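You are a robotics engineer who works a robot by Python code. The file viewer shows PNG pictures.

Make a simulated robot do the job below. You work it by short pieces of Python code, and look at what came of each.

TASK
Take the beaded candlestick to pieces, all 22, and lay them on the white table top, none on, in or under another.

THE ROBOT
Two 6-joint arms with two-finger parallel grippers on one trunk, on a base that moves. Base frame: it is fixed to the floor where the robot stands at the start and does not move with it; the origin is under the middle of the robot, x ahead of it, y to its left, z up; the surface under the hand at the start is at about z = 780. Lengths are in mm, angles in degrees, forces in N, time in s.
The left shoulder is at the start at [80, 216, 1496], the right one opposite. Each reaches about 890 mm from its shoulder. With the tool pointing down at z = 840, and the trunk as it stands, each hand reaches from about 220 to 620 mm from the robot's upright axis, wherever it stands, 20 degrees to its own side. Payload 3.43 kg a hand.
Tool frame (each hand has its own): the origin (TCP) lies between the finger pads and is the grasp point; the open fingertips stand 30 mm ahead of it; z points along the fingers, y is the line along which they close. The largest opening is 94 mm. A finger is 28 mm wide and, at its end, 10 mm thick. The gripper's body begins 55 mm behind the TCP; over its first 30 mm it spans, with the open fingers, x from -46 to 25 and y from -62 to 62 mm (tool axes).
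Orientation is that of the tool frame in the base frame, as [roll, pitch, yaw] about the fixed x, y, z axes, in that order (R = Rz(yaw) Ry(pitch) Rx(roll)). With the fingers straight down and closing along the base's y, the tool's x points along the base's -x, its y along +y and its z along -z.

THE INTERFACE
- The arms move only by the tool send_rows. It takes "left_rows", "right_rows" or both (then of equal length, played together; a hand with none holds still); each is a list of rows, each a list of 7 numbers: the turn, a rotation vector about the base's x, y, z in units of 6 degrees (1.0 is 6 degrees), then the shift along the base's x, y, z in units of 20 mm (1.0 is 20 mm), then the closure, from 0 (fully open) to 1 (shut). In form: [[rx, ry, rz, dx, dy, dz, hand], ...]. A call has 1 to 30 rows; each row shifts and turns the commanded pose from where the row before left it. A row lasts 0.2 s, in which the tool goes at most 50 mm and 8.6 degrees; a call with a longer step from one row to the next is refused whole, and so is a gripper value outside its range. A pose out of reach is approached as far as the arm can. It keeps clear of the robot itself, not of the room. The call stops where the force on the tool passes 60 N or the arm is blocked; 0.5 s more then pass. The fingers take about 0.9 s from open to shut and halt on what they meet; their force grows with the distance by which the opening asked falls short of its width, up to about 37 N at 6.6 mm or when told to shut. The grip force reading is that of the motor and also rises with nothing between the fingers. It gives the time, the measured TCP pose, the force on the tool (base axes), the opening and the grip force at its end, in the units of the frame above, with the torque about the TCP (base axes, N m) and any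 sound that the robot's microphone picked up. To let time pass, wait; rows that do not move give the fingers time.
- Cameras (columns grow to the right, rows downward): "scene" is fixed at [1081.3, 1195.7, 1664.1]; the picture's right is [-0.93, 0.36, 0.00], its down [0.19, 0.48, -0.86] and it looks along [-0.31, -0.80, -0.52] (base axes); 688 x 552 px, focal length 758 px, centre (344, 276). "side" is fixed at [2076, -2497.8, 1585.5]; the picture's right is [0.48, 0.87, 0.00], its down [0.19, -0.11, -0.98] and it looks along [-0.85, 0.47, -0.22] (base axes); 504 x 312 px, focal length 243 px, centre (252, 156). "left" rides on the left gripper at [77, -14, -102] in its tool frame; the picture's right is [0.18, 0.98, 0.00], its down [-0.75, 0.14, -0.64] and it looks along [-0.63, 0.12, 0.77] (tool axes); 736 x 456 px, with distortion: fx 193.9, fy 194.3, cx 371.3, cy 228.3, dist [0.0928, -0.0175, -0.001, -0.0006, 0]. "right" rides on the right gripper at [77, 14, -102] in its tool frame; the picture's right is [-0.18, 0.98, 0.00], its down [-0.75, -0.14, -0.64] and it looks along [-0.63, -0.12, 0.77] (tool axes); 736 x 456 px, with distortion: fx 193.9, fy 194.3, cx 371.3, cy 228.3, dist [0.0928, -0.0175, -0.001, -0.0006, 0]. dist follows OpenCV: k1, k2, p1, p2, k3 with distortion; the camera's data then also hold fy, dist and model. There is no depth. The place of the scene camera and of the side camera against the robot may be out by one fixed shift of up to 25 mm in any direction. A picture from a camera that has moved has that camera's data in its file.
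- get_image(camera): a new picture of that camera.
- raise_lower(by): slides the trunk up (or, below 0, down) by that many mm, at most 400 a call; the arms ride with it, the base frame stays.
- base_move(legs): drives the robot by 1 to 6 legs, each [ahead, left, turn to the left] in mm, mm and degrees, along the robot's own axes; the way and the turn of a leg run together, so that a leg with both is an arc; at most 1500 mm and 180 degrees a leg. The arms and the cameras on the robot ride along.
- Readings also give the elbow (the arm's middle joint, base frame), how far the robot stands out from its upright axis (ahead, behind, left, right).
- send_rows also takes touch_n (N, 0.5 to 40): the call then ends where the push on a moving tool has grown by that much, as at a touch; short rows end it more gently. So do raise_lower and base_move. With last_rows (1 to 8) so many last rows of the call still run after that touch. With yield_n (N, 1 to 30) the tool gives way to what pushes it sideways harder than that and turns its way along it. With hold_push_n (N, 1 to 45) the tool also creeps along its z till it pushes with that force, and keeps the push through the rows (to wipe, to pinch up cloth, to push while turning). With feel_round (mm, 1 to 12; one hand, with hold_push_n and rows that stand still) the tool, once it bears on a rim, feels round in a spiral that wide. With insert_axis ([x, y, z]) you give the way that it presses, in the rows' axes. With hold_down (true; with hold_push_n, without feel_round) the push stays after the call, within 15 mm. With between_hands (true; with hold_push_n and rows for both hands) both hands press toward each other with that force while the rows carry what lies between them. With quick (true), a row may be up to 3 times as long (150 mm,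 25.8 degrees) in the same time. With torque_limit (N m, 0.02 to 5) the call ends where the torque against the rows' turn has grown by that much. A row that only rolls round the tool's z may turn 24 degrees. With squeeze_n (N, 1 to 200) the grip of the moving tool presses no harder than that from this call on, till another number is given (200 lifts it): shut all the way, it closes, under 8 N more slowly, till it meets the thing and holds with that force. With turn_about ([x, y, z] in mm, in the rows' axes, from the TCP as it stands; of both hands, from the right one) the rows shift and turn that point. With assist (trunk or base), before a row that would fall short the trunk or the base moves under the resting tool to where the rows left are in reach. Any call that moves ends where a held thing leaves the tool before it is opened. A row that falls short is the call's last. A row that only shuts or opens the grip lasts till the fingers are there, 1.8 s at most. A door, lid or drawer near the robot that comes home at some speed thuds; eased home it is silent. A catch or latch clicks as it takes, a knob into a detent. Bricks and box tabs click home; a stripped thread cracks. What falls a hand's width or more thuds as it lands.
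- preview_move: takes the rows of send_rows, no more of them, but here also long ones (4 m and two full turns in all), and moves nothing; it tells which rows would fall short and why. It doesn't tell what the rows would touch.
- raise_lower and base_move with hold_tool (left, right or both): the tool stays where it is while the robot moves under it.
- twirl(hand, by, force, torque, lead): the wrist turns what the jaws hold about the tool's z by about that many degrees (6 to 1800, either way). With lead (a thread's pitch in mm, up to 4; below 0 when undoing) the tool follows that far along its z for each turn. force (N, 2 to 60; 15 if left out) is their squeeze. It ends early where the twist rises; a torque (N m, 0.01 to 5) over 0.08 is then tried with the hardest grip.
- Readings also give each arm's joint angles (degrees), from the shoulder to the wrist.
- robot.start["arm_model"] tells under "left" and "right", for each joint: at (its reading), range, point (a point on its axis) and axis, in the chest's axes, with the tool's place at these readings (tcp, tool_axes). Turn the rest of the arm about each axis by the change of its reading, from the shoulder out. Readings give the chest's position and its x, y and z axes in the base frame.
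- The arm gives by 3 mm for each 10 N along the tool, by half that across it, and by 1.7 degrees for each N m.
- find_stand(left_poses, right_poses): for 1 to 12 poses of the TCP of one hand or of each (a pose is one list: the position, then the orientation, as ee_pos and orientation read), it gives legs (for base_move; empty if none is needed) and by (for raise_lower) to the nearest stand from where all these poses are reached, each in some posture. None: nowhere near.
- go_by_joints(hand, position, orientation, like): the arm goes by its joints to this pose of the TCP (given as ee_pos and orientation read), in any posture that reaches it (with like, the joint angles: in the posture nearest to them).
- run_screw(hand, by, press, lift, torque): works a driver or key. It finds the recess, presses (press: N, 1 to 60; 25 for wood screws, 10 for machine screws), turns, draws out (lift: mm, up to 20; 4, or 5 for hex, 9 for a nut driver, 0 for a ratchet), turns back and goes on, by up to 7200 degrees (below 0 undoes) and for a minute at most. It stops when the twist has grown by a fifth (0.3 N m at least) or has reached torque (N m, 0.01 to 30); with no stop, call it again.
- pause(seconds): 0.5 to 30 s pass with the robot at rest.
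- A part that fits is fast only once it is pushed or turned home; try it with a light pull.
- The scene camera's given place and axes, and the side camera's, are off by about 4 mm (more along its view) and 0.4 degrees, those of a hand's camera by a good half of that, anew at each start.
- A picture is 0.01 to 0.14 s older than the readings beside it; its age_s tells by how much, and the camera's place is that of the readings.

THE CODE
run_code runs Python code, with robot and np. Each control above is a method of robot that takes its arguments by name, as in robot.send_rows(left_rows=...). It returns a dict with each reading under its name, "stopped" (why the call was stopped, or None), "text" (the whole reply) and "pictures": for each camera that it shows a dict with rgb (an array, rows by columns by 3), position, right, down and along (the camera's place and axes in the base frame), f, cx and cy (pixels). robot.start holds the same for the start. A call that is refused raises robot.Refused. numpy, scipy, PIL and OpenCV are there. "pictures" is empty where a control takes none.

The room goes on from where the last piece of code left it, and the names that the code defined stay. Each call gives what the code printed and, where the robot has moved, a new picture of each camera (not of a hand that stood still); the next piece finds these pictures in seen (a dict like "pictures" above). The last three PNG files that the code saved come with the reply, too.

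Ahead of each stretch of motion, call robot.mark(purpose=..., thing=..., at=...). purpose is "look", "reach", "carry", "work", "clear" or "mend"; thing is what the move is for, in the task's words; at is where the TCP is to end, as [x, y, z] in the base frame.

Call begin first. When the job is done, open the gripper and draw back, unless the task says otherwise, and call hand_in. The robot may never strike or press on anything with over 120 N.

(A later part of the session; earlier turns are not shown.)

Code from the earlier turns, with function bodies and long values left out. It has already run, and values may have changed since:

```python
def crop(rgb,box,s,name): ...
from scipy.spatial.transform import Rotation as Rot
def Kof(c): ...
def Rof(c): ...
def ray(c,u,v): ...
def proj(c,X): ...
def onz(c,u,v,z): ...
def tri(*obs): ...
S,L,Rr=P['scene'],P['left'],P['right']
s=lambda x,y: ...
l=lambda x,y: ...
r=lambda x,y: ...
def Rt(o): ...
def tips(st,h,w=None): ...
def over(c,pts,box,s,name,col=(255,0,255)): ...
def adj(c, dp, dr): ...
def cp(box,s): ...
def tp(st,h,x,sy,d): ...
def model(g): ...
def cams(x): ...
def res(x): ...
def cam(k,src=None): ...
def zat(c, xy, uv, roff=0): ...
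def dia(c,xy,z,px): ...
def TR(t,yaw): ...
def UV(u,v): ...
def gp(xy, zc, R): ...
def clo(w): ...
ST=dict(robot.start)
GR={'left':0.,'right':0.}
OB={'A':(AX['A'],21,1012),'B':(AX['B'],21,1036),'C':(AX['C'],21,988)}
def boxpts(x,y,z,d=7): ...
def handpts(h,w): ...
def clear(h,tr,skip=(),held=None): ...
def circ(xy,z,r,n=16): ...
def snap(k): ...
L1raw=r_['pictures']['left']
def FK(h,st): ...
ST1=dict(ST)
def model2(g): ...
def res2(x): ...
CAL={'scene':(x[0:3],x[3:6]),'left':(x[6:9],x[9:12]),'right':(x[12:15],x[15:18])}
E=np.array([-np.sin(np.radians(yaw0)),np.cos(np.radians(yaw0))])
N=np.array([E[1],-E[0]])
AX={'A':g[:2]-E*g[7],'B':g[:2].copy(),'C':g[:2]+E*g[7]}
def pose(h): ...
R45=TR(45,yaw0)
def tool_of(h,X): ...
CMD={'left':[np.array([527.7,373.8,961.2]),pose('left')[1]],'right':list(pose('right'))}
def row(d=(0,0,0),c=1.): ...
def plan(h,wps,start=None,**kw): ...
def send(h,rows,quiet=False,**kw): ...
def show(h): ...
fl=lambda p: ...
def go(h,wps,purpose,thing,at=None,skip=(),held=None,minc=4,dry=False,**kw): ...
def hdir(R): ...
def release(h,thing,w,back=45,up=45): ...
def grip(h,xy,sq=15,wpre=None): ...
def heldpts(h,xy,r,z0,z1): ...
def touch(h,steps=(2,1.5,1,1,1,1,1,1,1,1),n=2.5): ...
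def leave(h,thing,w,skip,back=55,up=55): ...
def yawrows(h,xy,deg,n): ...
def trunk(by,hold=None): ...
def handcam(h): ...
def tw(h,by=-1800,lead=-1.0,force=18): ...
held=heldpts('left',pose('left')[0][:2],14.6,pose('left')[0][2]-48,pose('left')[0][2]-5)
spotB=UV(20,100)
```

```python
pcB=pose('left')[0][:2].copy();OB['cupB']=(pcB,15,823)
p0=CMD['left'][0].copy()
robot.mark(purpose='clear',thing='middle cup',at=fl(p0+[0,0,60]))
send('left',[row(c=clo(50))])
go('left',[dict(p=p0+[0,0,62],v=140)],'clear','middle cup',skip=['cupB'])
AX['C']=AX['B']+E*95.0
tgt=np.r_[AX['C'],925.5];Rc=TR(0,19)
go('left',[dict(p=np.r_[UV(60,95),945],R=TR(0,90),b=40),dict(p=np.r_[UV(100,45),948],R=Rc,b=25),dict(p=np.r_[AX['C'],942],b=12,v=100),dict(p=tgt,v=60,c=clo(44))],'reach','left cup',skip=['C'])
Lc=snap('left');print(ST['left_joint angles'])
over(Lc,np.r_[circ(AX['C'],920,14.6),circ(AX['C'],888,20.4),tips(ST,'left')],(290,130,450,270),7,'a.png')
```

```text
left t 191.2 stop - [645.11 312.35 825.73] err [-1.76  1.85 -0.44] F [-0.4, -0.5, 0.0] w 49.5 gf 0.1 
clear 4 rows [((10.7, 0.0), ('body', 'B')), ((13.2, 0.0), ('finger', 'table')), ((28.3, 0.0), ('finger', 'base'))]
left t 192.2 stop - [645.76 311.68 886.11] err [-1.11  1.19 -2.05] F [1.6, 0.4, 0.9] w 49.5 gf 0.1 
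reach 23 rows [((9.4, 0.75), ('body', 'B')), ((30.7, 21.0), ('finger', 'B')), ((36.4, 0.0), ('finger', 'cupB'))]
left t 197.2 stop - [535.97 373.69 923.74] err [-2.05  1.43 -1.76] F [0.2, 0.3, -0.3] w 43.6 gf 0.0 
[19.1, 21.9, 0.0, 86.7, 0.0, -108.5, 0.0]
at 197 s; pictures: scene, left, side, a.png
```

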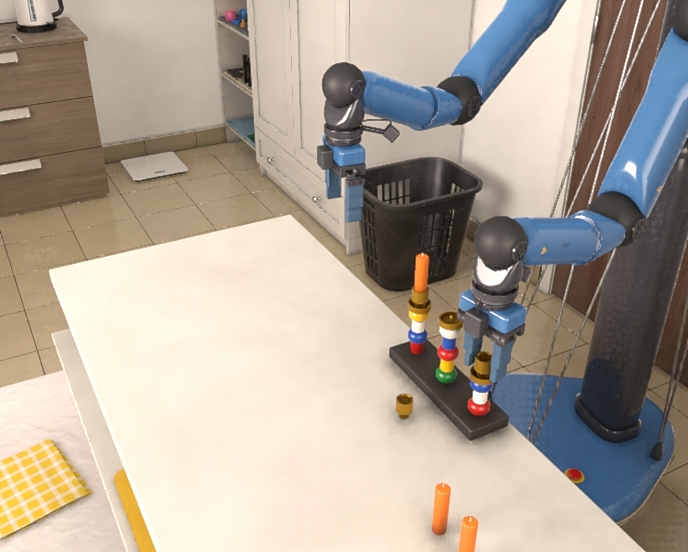

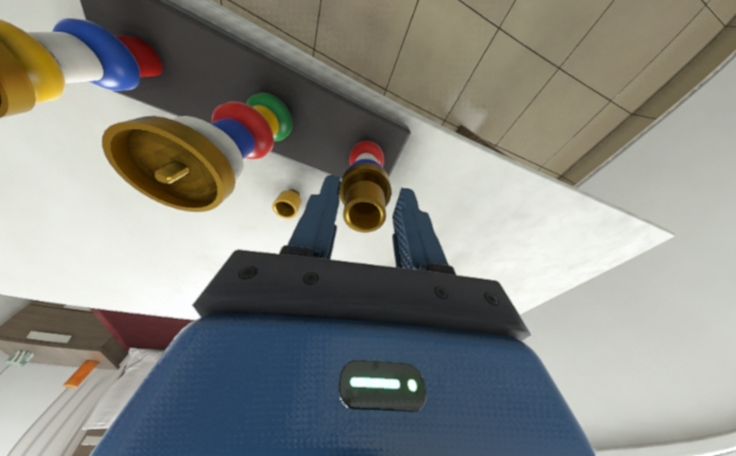

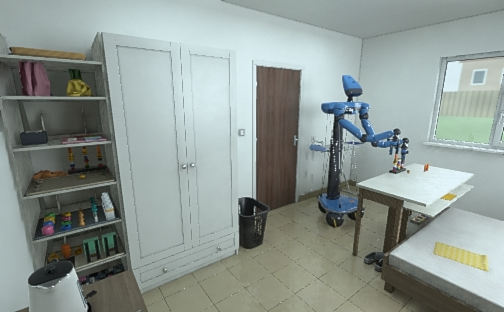

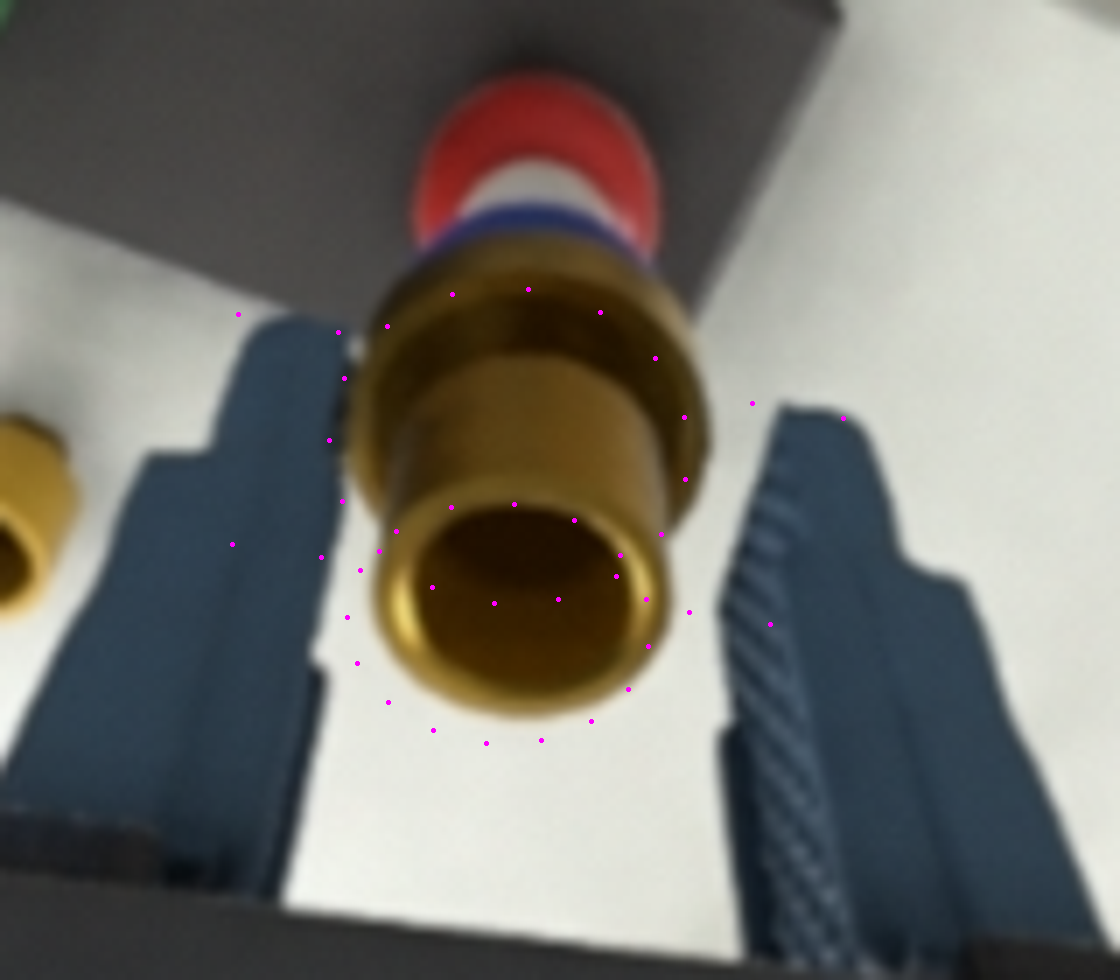

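```python
def sync(h,k=.6): CMD[h][0]=CMD[h][0]+k*(pose(h)[0]-CMD[h][0])
sync('left',.9)
robot.mark(purpose='work',thing='left cup, unscrew it',at=fl(tgt+[0,0,8]))
send('left',[row((2.2,-1.9,1.3),clo(38))])
r_=tw('left')
if not r_['stopped'] and abs(pose('left')[0][2]-928)<4 and np.linalg.norm(pose('left')[0][:2]-AX['C'])<3:
    r_=tw('left')
over(snap('scene'),[],(420,290,540,440),6,'b.png')
```

```text
left t 197.9 stop - [537.77 372.81 926.1 ] err [-0.61  1.17  0.88] F [-0.7, -0.3, 0.5] w 37.6 gf 0.1 
left t 271.4 stop - [536.5  371.79 927.52] err [0. 0. 0.] F [0.6, -0.2, 0.1] w 44.6 gf 0.1 
None [-179.7, 0.5, -11.0] [18.7, 22.3, 0.0, 86.9, -0.5, -109.5, 150.1] fingers rolled: -1050.0
strokes: 7
left t 314.5 stop it has come off its thread and is still held [537.78 372.39 935.41] err [0. 0. 0.] F [-0.5, 0.2, -0.9] w 28.8 gf 17.8 
it has come off its thread and is still held [180.0, 0.8, -10.6] [18.8, 23.0, 0.0, 87.2, -0.3, -110.9, 150.4] fingers rolled: -540.0
strokes: 4
stopped: it has come off its thread and is still held
at 315 s; pictures: scene, left, side, b.png
```

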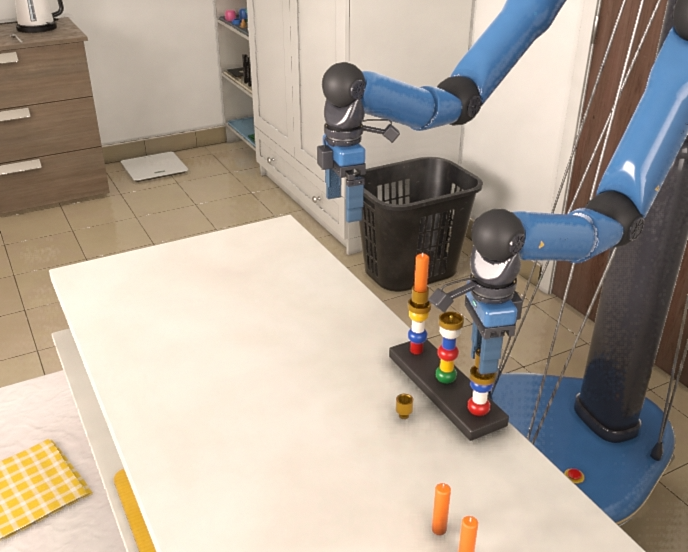

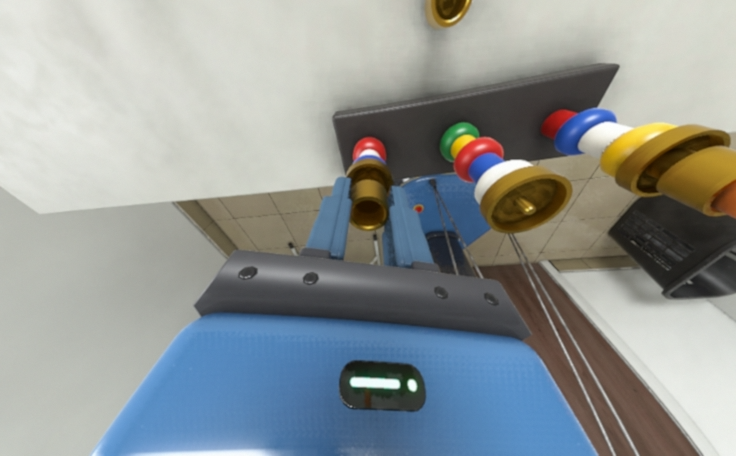

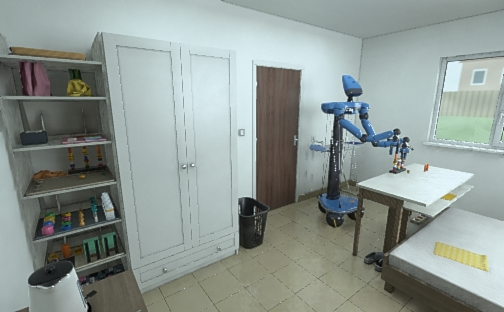

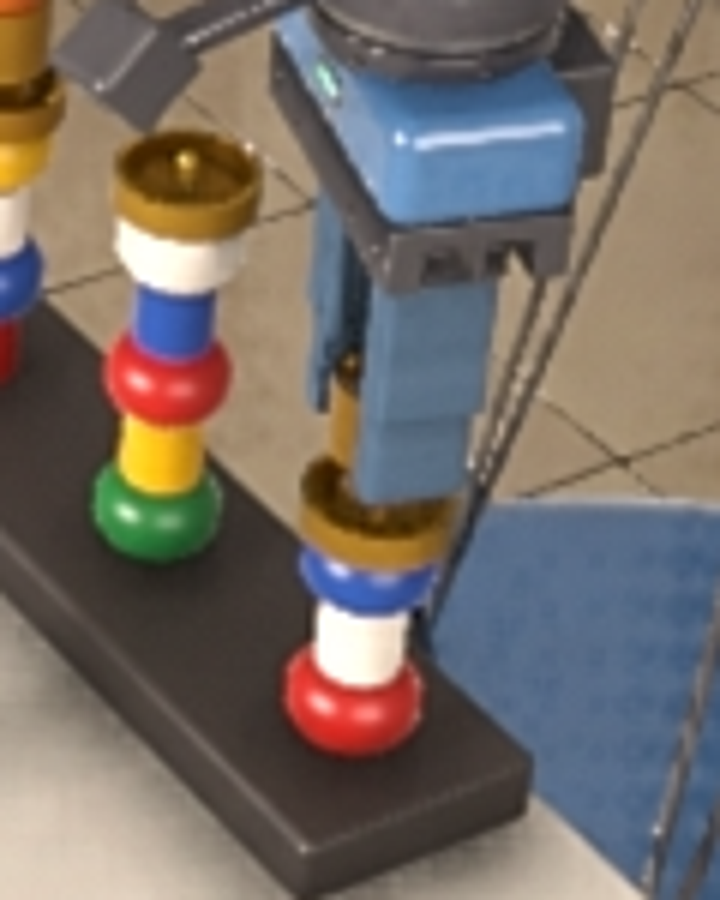

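```python
p0=CMD['left'][0].copy();yw=Rot.from_matrix(CMD['left'][1]).as_euler('xyz',degrees=True)[2]+180;Rv=TR(0,yw)
OB['C']=(AX['C'],21,893);OB['B']=(AX['B'],21,941)
held=heldpts('left',p0[:2],14.6,p0[2]-43,p0[2]-5)
spot=UV(108,93)
go('left',[dict(p=p0+[0,0,17],R=Rv,v=50,b=7),dict(p=np.r_[UV(104,65),p0[2]+17],b=25),dict(p=np.r_[spot,895],b=25),dict(p=np.r_[spot,831],v=120)],'carry','left cup',at=np.r_[spot,826],skip=['C'],held=held)
print(touch('left',(1.5,)+(1,)*10),pose('left')[0],ST['left_orientation'],ST['left_joint angles'])
```

```text
carry 9 rows [((17.8, 9.0), ('body', 'C')), ((18.0, 9.0), ('finger', 'table')), ((31.1, 8.25), ('finger', 'base'))]
left t 317.1 stop - [627.15 396.87 831.26] err [-1.78 -0.06  0.26] F [0.8, -0.4, -1.5] w 29.0 gf 29.6 
left t 319.5 stop stopped in row 10 (left hand): the force on the tool changed by as much as was asked; the commanded pose now l [628.93 396.25 824.43] err [ 0.01 -0.68  0.  ] F [0.2, 0.2, -0.9] w 29.0 gf 28.6 
stopped in row 10 (left hand): the force on the tool changed by as much as was asked; the commanded pose now lies on the row's line, as far along as the tool got [628.93 396.25 824.43] [-180.0, 0.0, -10.7] [18.2, 45.4, 0.0, 27.7, 0.0, -73.1, 151.1]
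at 320 s; pictures: scene, left, side
```

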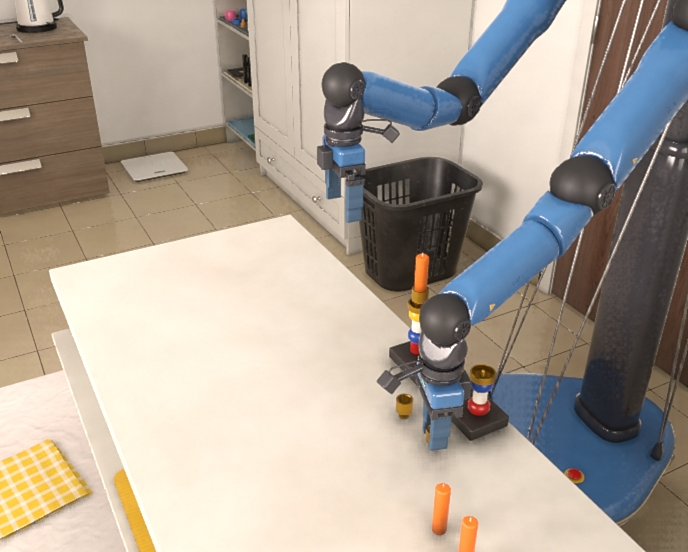

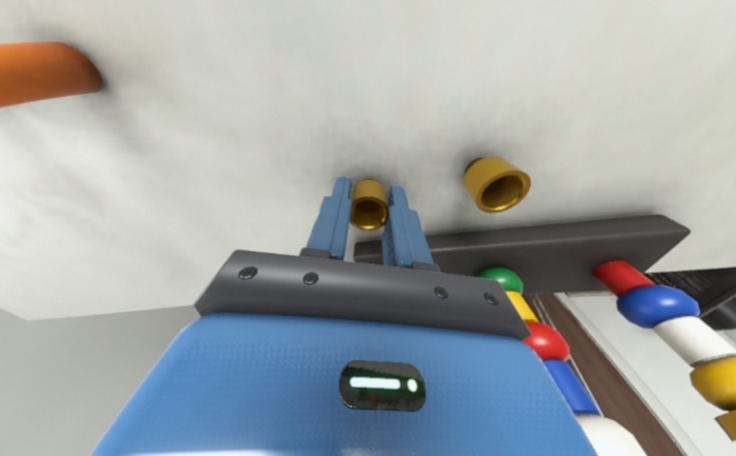

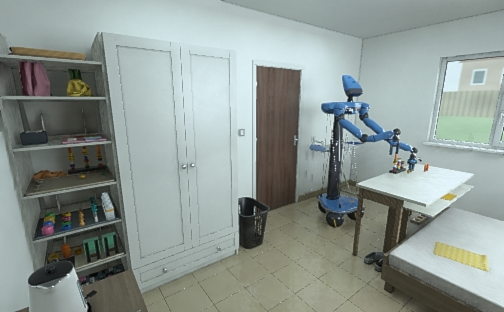

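```python
pcC=pose('left')[0][:2].copy();OB['cupC']=(pcC,15,823)
p0=CMD['left'][0].copy()
robot.mark(purpose='clear',thing='left cup',at=fl(p0+[0,0,62]))
send('left',[row(c=clo(50))])
go('left',[dict(p=p0+[0,0,62],v=140)],'clear','left cup',skip=['cupC'])
sync('left',.5)
pg=gp(AX['C'],877.5,R45);pre=pg-np.r_[N*30,-75]
go('left',[dict(p=np.r_[UV(125,70),945],R=TR(0,120),b=35),dict(p=np.r_[UV(125,15),975],R=TR(15,55),b=30),dict(p=pre,R=R45,c=clo(64))],'reach','left drip pan',at=pg)
trunk(-55)
Lc=snap('left');over(Lc,[],(170,40,450,280),5,'a.png');print(ST['left_joint angles'])
```

```text
left t 320.3 stop - [628.83 394.21 824.01] err [-0.09 -2.71 -0.42] F [1.0, 0.5, -0.1] w 49.6 gf 0.1 
clear 4 rows [((11.4, 0.0), ('finger', 'table')), ((17.8, 1.25), ('body', 'C')), ((26.6, 0.5), ('finger', 'cupB'))]
left t 321.6 stop - [629.6  396.96 884.74] err [ 0.68  0.03 -1.69] F [-0.1, 0.1, 0.7] w 49.6 gf 0.1 
reach 24 rows [((21.7, 5.5), ('finger', 'C')), ((33.9, 0.0), ('finger', 'cupC')), ((41.1, 24.0), ('finger', 'B'))]
left t 327.4 stop - [496.08 366.88 984.08] err [-0.95 -0.2   0.47] F [0.1, 0.1, -0.9] w 63.6 gf 0.2 
left t 328.6 stop - [497.5  367.43 928.99] err [0.47 0.34 0.38] F [-0.9, -0.5, -0.3] w 63.6 gf 0.1 
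right t 328.6 stop - [ 638.49    2.45 1004.43] err [0.53 0.19 1.29] F [0.7, 1.0, 0.0] w 94.0 gf 0.0 
chest [0.3, -0.6, 1330.3]
[26.1, -5.4, 0.0, 121.8, 13.8, -73.3, -17.6]
at 329 s; pictures: scene, right, left, side, a.png
```

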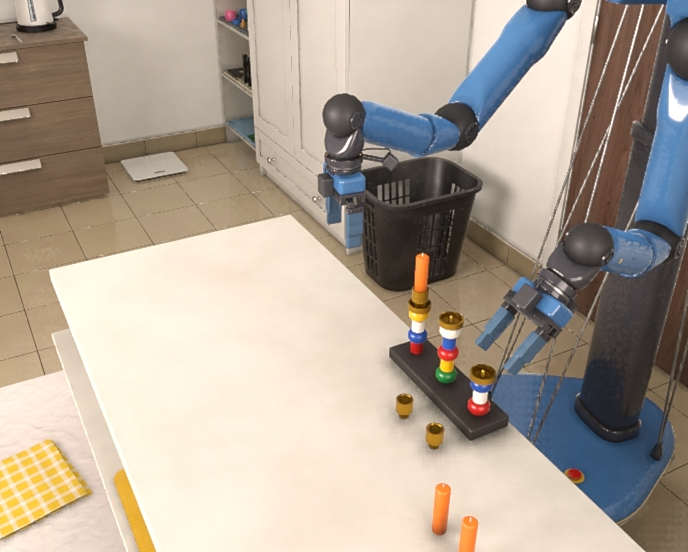

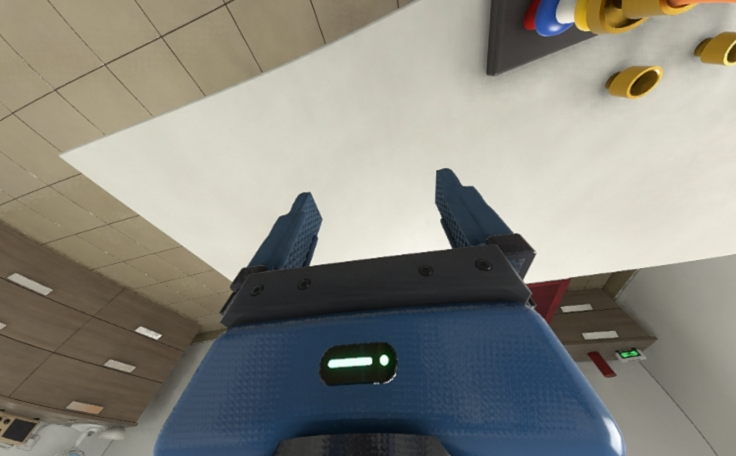

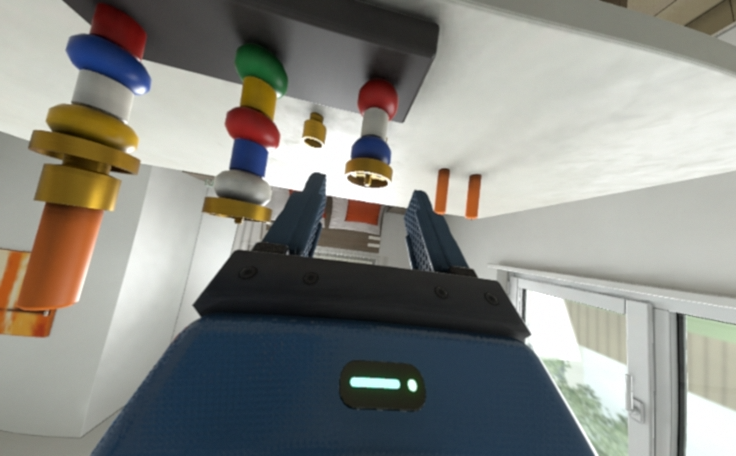

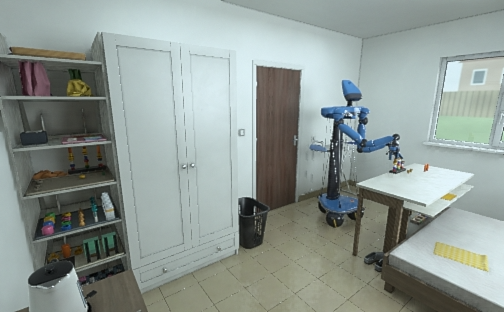

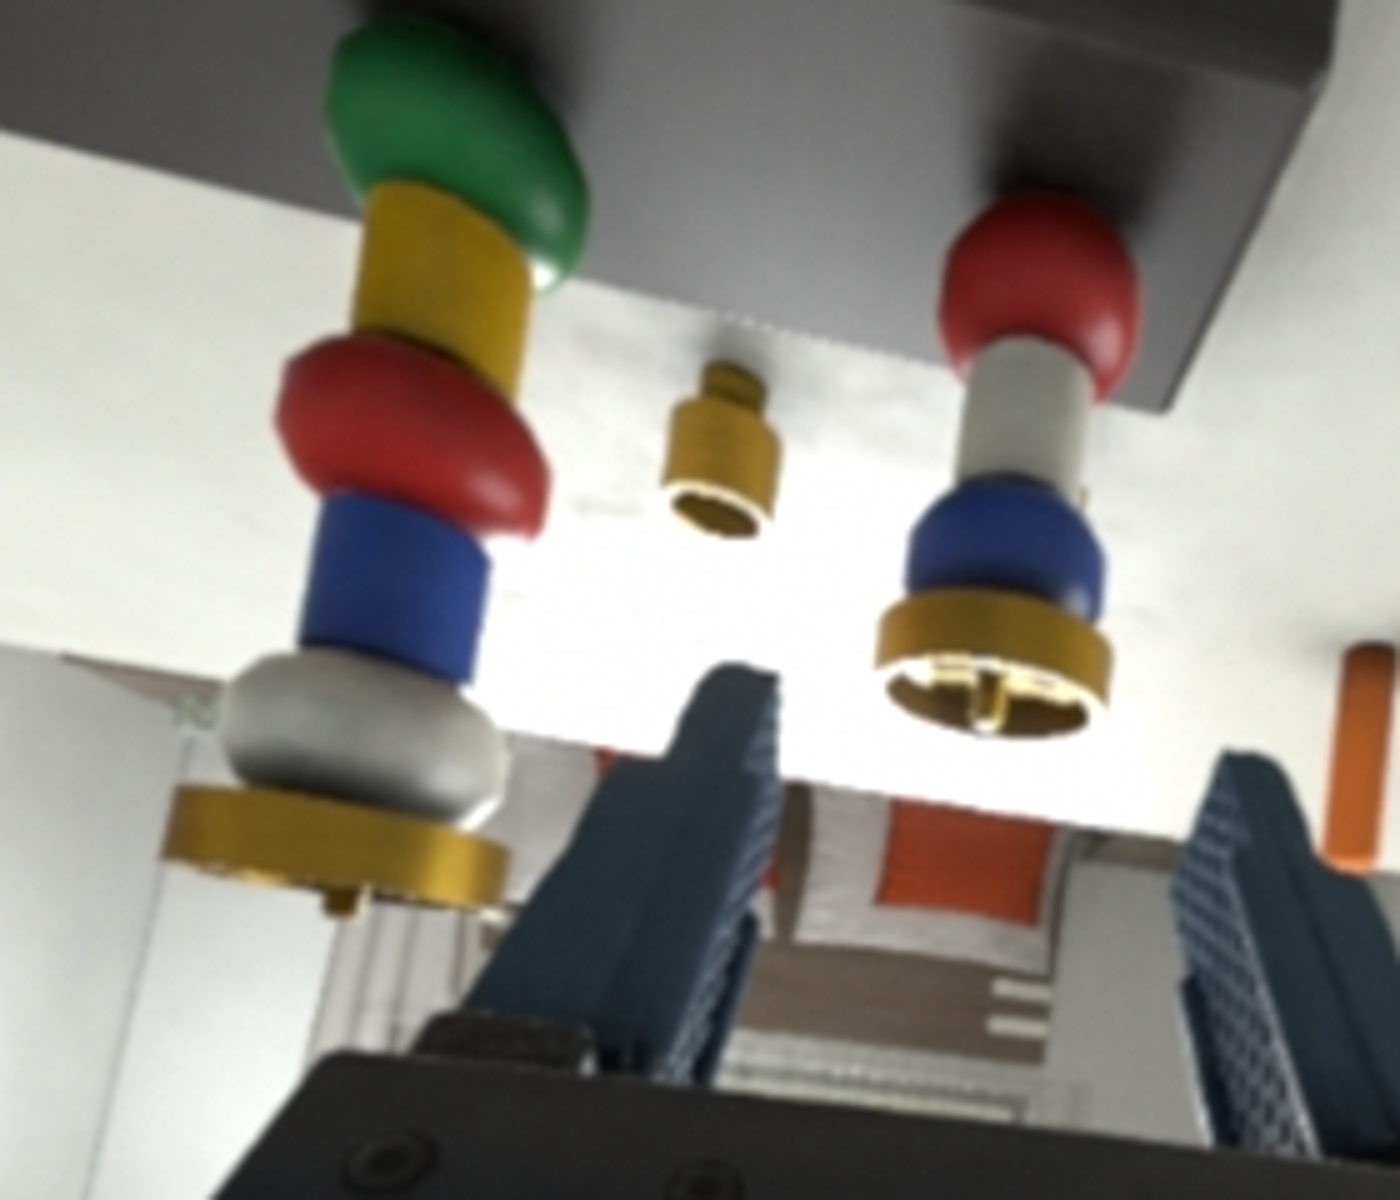

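```python
CT={}
def camtool(h,raw,st):
    R=Rt(st[h+'_orientation']);c=adj(raw,*CAL[h]);return R.T@(c['position']-st[h+'_ee_pos']),Rof(c)@R
for h,lst in {'left':[(L,robot.start),(L1raw,ST1)],'right':[(Rr,robot.start)]}.items():
    a_=[camtool(h,*q) for q in lst];CT[h]=(np.mean([q[0] for q in a_],0),a_[0][1])
def hc(h):
    c=dict(robot.get_image(camera=h)['pictures'][h]);p,R=pose(h);c['position']=p+R@CT[h][0];c['right'],c['down'],c['along']=CT[h][1]@R.T;return c
def zfit(c,xy,uv,roff):
    d=np.array(c['position'][:2])-xy;d/=np.linalg.norm(d);q=xy+d*roff
    zs=np.arange(775,1040,.1);p=proj(c,np.c_[np.tile(q,(len(zs),1)),zs]);e=np.linalg.norm(p-uv,axis=1);i=np.argmin(e);return round(zs[i],1),round(e[i],1)
c5=cp((170,40),5)
for c in (Lc,hc('left')):
  print(c['position'])
  for n,k,uv,ro in [('B pan bot','B',(345,803),20.4),('B pan top','B',(335,882),20.4),('B rod','B',(340,914),0),('C pan bot','C',(997,591),20.4),('C pan top','C',(992,657),20.4),('C rod','C',(987,727),0),
   ('B white','B',(363,738),0),('B red','B',(413,440),0),('B green','B',(458,152),0),('C red','C',(1039,305),0),('C blue','C',(1006,572),0),('B blue bot','B',(405,494),11.7),('B yel bot','B',(440,192),11.7),('C white bot','C',(1032,337),11.7)]:
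    print('  ',n,zfit(c,AX[k],c5(*uv),ro),end=';')
  print()
print(CT)
```

```text
[373.81 342.05 944.93]
   B pan bot (np.float64(925.0), np.float64(0.4));   B pan top (np.float64(935.9), np.float64(0.7));   B rod (np.float64(939.5), np.float64(2.9));   C pan bot (np.float64(877.6), np.float64(0.5));   C pan top (np.float64(888.0), np.float64(1.2));   C rod (np.float64(892.5), np.float64(2.1));   B white (np.float64(912.0), np.float64(0.8));   B red (np.float64(863.5), np.float64(0.7));   B green (np.float64(816.2), np.float64(1.1));   C red (np.float64(816.9), np.float64(1.4));   C blue (np.float64(864.7), np.float64(1.8));   B blue bot (np.float64(876.9), np.float64(0.8));   B yel bot (np.float64(830.6), np.float64(1.3));   C white bot (np.float64(831.2), np.float64(0.9));
[374.55 339.6  944.3 ]
   B pan bot (np.float64(924.4), np.float64(2.9));   B pan top (np.float64(935.4), np.float64(1.9));   B rod (np.float64(938.9), np.float64(0.4));   C pan bot (np.float64(876.9), np.float64(1.9));   C pan top (np.float64(887.2), np.float64(1.2));   C rod (np.float64(891.7), np.float64(0.3));   B white (np.float64(911.4), np.float64(1.8));   B red (np.float64(862.9), np.float64(1.9));   B green (np.float64(815.6), np.float64(1.4));   C red (np.float64(816.1), np.float64(1.0));   C blue (np.float64(863.9), np.float64(0.6));   B blue bot (np.float64(876.3), np.float64(1.8));   B yel bot (np.float64(830.1), np.float64(3.9));   C white bot (np.float64(830.5), np.float64(1.5));
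{'left': (array([ 77.6 , -11.97, -99.8 ]), array([[ 0.19,  0.98, -0.  ],
       [-0.75,  0.14, -0.64],
       [-0.63,  0.12,  0.77]])), 'right': (array([  78.26,   11.86, -103.53]), array([[-0.18,  0.98, -0.01],
       [-0.76, -0.14, -0.64],
       [-0.63, -0.11,  0.77]]))}
at 329 s; pictures: none, as the robot has not moved
```

```python
ROD={'A':916.,'B':940.,'C':892.5};BH=24.1;ZB=804.
pg=gp(AX['C'],878,R45)
go('left',[dict(p=pg,v=80)],None,None,skip=['C'])
sync('left',.5)
def grip(h,xy,sq=15,zc=None):
    p,R=pose(h);cor=p+R@[14,0,30];d=np.r_[xy-cor[:2],0 if zc is None else zc-cor[2]]
    big=abs(d@R[:,1])>1.0 or abs(d@hdir(R))>1.8 or abs(d[2])>1.8
    rows=([row(d,GR[h]+.05)] if big else [])+[row(c=1)]
    send(h,rows,squeeze_n=sq);print('  offset was',d,big)
grip('left',AX['C'],12,878)
zg=pose('left')[0][2];p0=CMD['left'][0].copy();held=heldpts('left',AX['C'],20.5,877,888)
assert 37<ST['left_gripper_width']<44
robot.mark(purpose='carry',thing='left drip pan',at=fl(gp(UV(185,187),784,R45)))
send('left',[row((0,0,d)) for d in (3,5,5,5,5)],touch_n=8)
over(snap('left'),[],(290,90,450,250),6,'a.png')
```

```text
None 4 rows [((25.0, 3.0), ('finger', 'B')), ((35.0, 4.0), ('body', 'B')), ((59.6, 4.0), ('body', 'C'))]
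left t 329.9 stop - [526.2  370.22 908.35] err [-0.6  -0.62 -0.76] F [-1.1, 0.5, -0.5] w 63.6 gf 0.1 
left t 332.5 stop - [526.69 371.05 908.35] err [ 0.2   0.52 -0.38] F [-0.3, -0.6, 3.1] w 42.1 gf 11.2 
  offset was [0.56 0.55 0.74] False
left t 333.9 stop - [527.42 371.   931.64] err [ 0.92  0.47 -0.09] F [0.6, -0.3, -1.4] w 42.1 gf 11.4
at 334 s; pictures: scene, left, side, a.png
```

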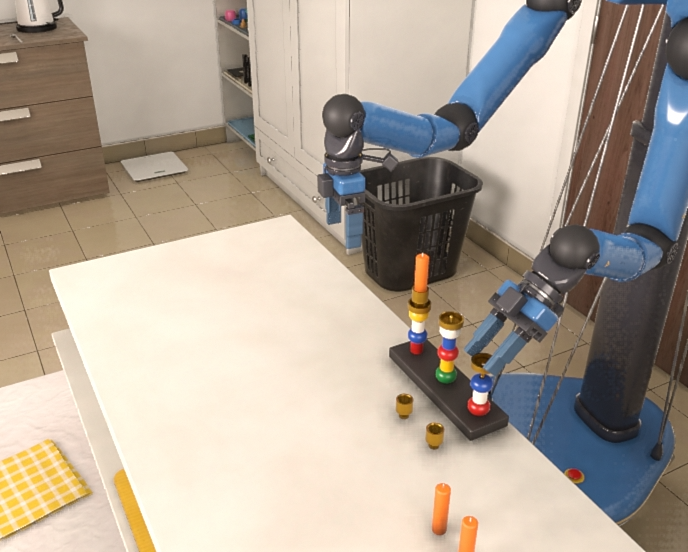

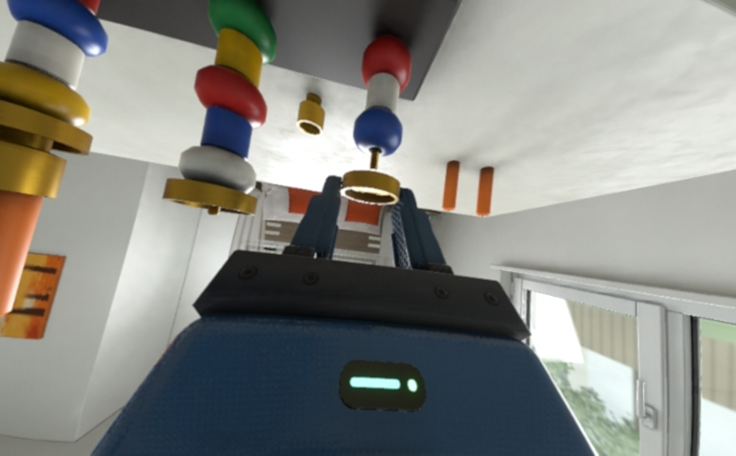

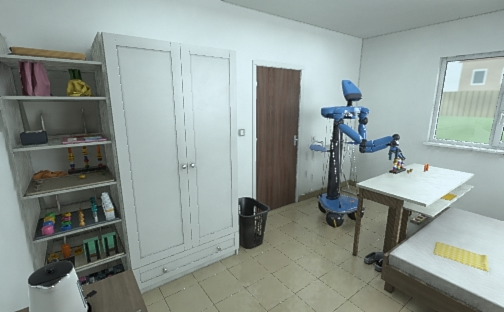

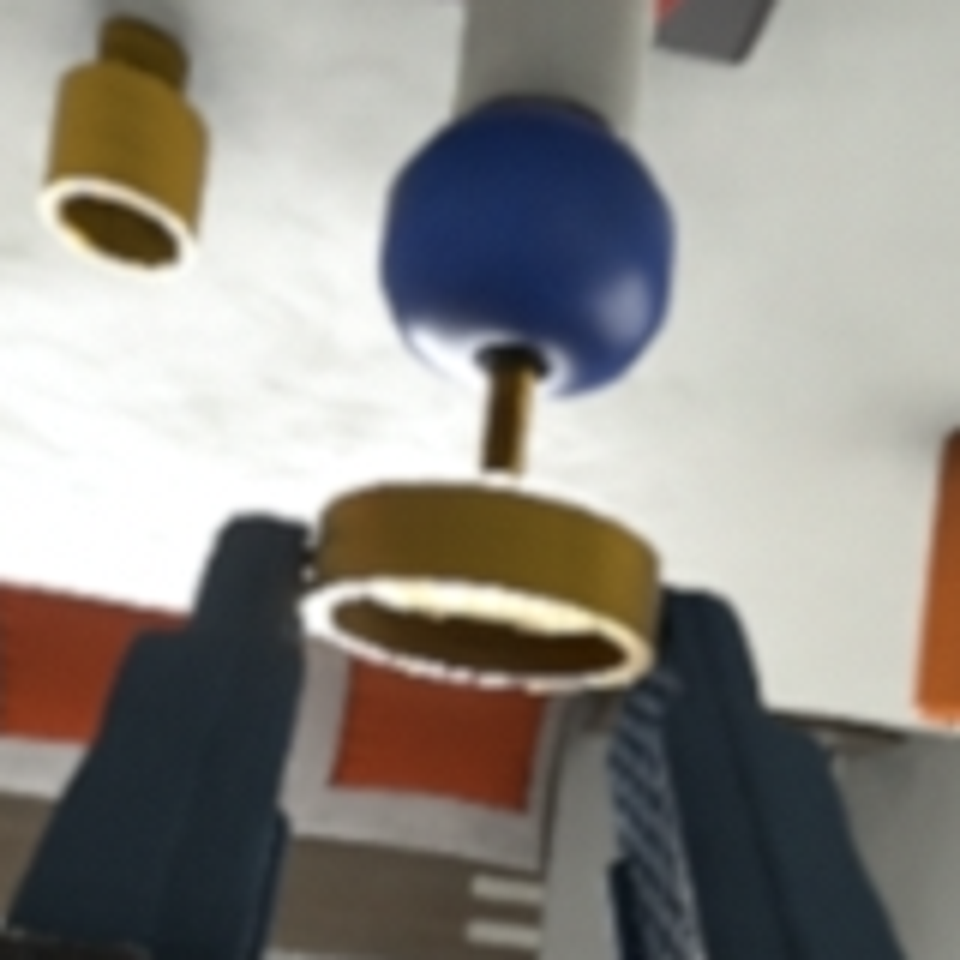

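```python
OB['C']=(AX['C'],19,893)
def setdown(h,name,spot,r,top,zend,held,vias,skip,R=None):
    R=CMD[h][1] if R is None else R
    t_=gp(spot,0,R);t_[2]=zend
    go(h,vias+[dict(p=t_+[0,0,38],R=R,b=25),dict(p=t_+[0,0,4.5],v=110)],None,None,skip=skip,held=held)
    s_=touch(h,(1.5,)+(1,)*9)
    p,Rm=pose(h);OB[name]=((p+Rm@[14,0,30])[:2],r,top);print('  placed',name,'z err',round(p[2]-zend,1),'touch' if s_ else 'NO TOUCH');return s_
s_=setdown('left','panC',UV(185,187),21,795,zg-(877-783),held,[dict(p=np.r_[UV(170,40),935],b=50)],['C'])
```

```text
None 10 rows [((4.7, 10.0), ('finger', 'table')), ((16.8, 10.0), ('finger', 'candleB')), ((19.2, 10.0), ('body', 'candleB'))]
left t 336.4 stop - [701.4  483.06 818.15] err [ 0.07 -0.6  -0.7 ] F [0.3, 0.1, -0.8] w 42.1 gf 10.8 
left t 339.1 stop stopped in row 10 (left hand): the force on the tool changed by as much as was asked; the commanded pose now l [703.21 483.42 811.24] err [ 1.88 -0.24  0.  ] F [-0.1, 0.4, 1.2] w 42.1 gf 11.4 
  placed panC z err -3.1 touch
at 339 s; pictures: scene, left, side
```

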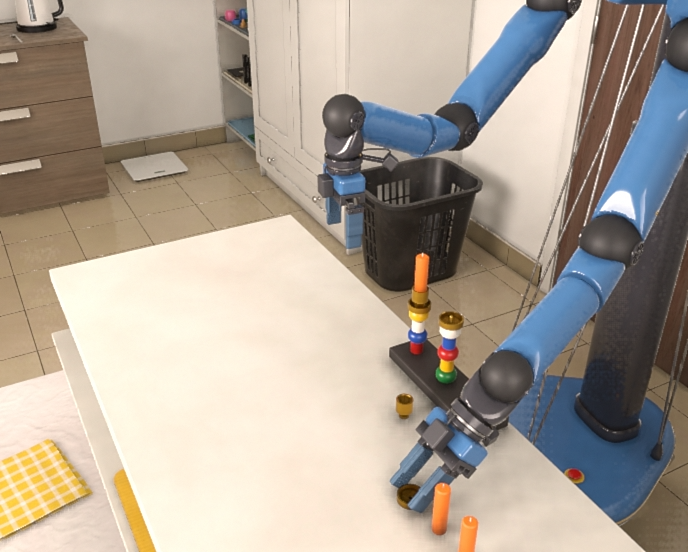

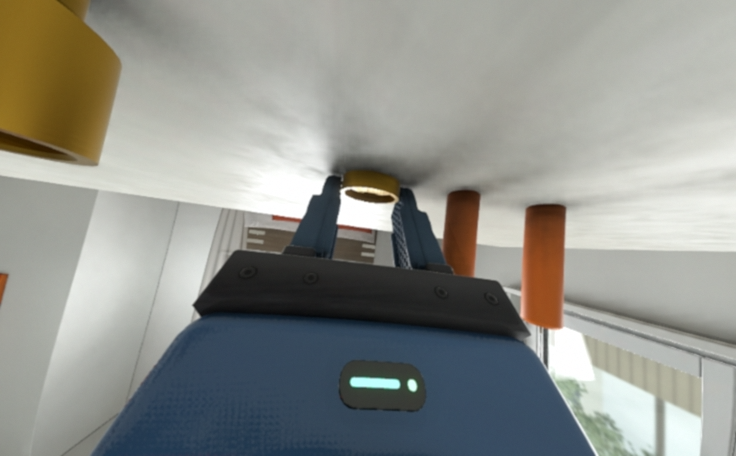

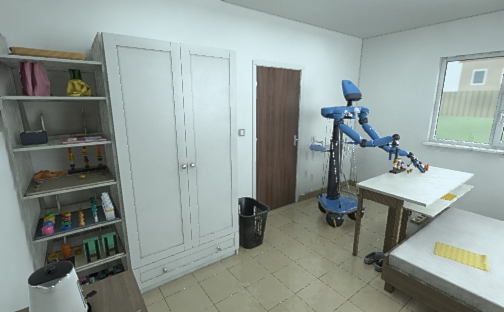

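```python
ZT=780.5
def leave(h,thing,w,skip,back=20,up=45):
    p,R=CMD[h];end=p-hdir(R)*back+[0,0,up]
    robot.mark(purpose='clear',thing=thing,at=fl(end))
    send(h,[row(c=clo(w))])
    go(h,[dict(p=end,v=150)],None,None,skip=skip);sync(h,.4)
def reach(h,k,zc,name,R,w=58,vias=None):
    pg=gp(AX[k],zc,R);d=hdir(R)
    pre=pg-d*58+[0,0,30]
    if vias is None: vias=[]
    go(h,vias+[dict(p=pre,R=R,b=35,c=clo(w)),dict(p=pg,v=110)],'reach',name,skip=[k]);sync(h,.5)
def take(h,k,zb,zc,r,hgt,wexp,sq=12):
    grip(h,AX[k],sq,zc);assert abs(ST[h+'_gripper_width']-wexp)<3.5,'width'
    zg=pose(h)[0][2];return zg-(zb-ZT),heldpts(h,AX[k],r,zb,zb+hgt)
def carry(h,k,name,key,spot,zb,r,hgt,zend,held,via,R=None):
    p0=CMD[h][0].copy();R=CMD[h][1] if R is None else R;lift=ROD[k]+6-zb
    t_=gp(spot,0,R);t_[2]=zend
    top=p0+[0,0,lift+16]
    vias=[dict(p=top,v=95,b=15),dict(p=np.r_[via,top[2]],b=60)]
    go(h,vias+[dict(p=t_+[0,0,50],R=R,b=35),dict(p=t_+[0,0,4.],v=110)],'carry',name,at=t_,skip=[k],held=held)
    assert not ST['stopped']
    s_=touch(h,(1.5,)+(1,)*9)
    p,Rm=pose(h);OB[key]=((p+Rm@[14,0,30])[:2],r,ZT+hgt+1);print('  placed',name,'z err',round(p[2]-zend,1),'touch' if s_ else 'NO TOUCH');return s_
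leave('left','left drip pan',56,['panC'],45,55)
zb=ZB+2*BH
reach('left','C',zb+3,'blue round bead, left stack',R45,vias=[dict(p=np.r_[UV(165,20),915],b=50),dict(p=np.r_[UV(135,-60),920],b=30)])
over(snap('left'),[],(290,90,450,250),6,'a.png')
```

```text
left t 339.8 stop - [702.87 483.21 810.92] err [ 1.54 -0.45 -0.33] F [-2.0, 0.2, 1.0] w 55.9 gf 0.1 
None 4 rows [((-0.4, 0.0), ('finger', 'table')), ((9.8, 0.75), ('finger', 'candleB')), ((13.8, 0.0), ('body', 'candleB'))]
left t 341.1 stop - [660.2  477.79 865.16] err [ 3.51 -0.25 -1.08] F [-0.1, 0.9, 0.2] w 55.9 gf 0.0 
reach 11 rows [((19.0, 2.0), ('body', 'C')), ((22.4, 11.0), ('body', 'B')), ((24.7, 0.0), ('finger', 'candleB'))]
left t 343.8 stop - [526.58 372.18 885.42] err [-0.21  1.34 -0.89] F [-0.4, 0.3, 0.1] w 58.9 gf 0.1
at 344 s; pictures: scene, left, side, a.png
```

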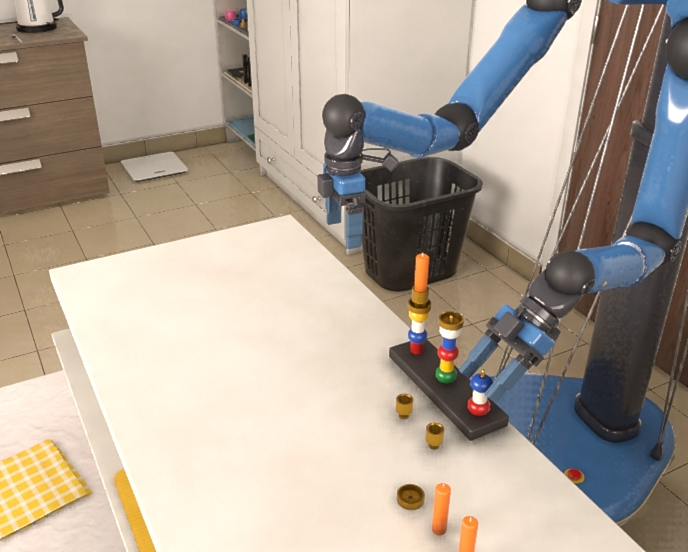

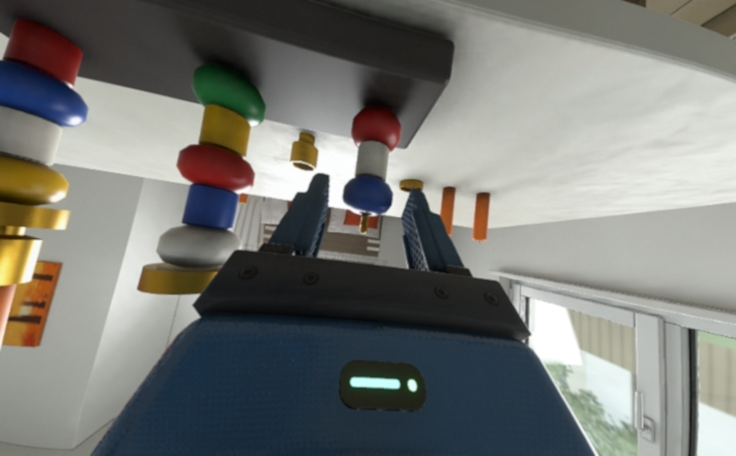

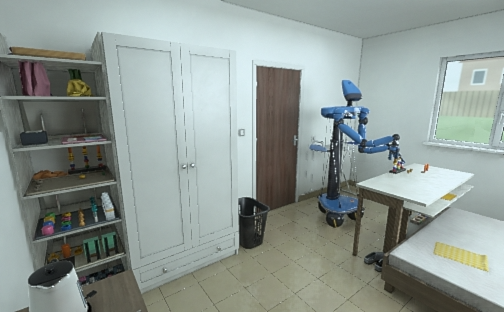

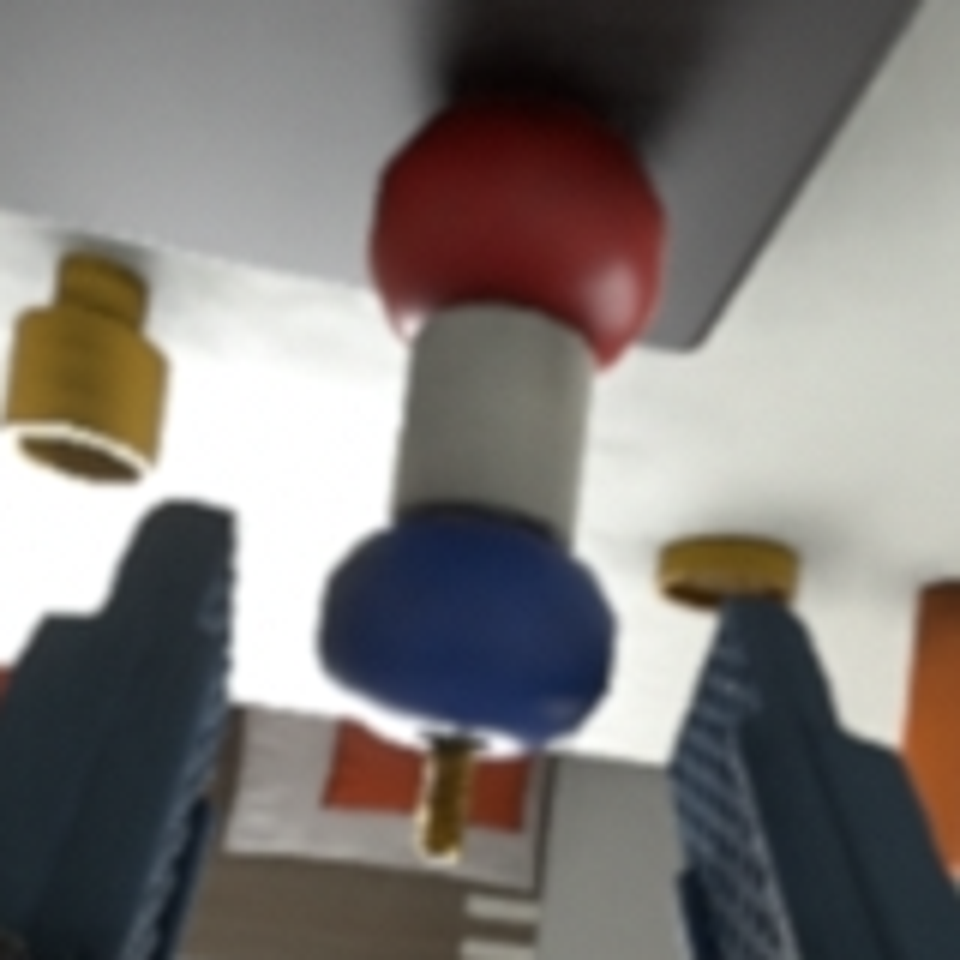

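```python
zend,held=take('left','C',zb,zb+3,18.3,BH,37)
s_=carry('left','C','blue round bead, left stack','C3',UV(330,126),zb,18.3,BH,zend,held,UV(220,20))
```

```text
left t 346.1 stop - [527.11 370.48 886.07] err [ 0.21  0.41 -0.68] F [-0.2, -0.5, 0.0] w 35.4 gf 9.9 
  offset was [ 0.22 -1.44  0.89] True
carry 14 rows [((6.8, 14.0), ('finger', 'table')), ((22.1, 0.0), ('body', 'B')), ((25.8, 14.0), ('cam', 'table'))]
left t 349.5 stop - [621.39 618.44 818.71] err [-1.28 -1.46  0.34] F [0.1, 0.1, -0.4] w 35.4 gf 9.0 
left t 351.8 stop stopped in row 9 (left hand): the force on the tool changed by as much as was asked; the commanded pose now li [621.75 620.25 811.56] err [-0.92  0.36  0.  ] F [-0.1, 0.8, 0.9] w 35.4 gf 9.1 
  placed blue round bead, left stack z err -2.8 touch
at 352 s; pictures: scene, left, side
```

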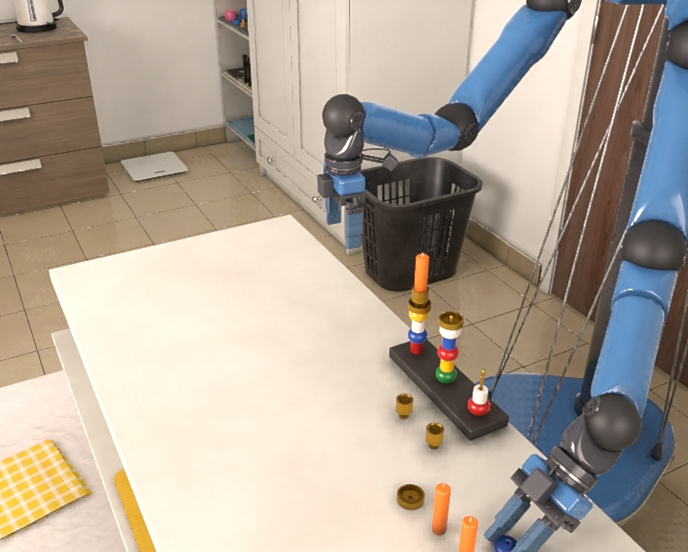

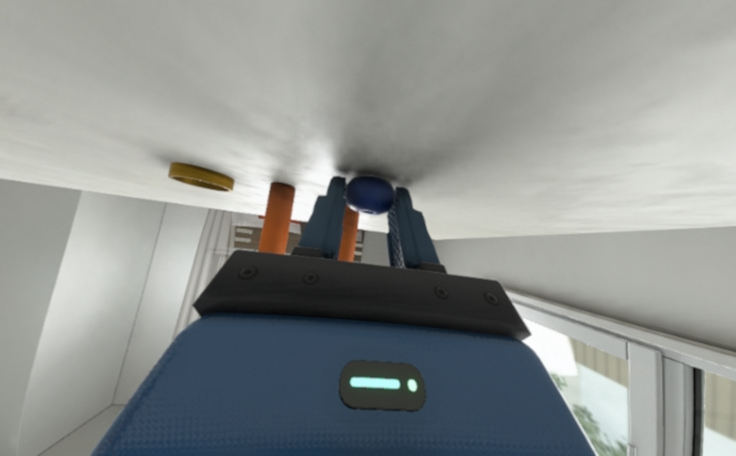

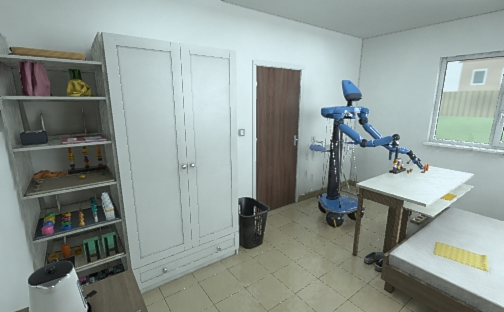

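```python
over(snap('left'),[],(315,155,425,235),10,'a.png')
c=hc('left');p,R=pose('left');cor=p+R@[14,0,30];print(cor)
over(c,np.r_[circ(cor[:2],ZT,8),circ(cor[:2],ZT+12,18),tips(ST,'left')],(315,155,425,235),10,'b.png')
```

```text
[632.98 621.77 780.46]
at 352 s; pictures: a.png, b.png
```

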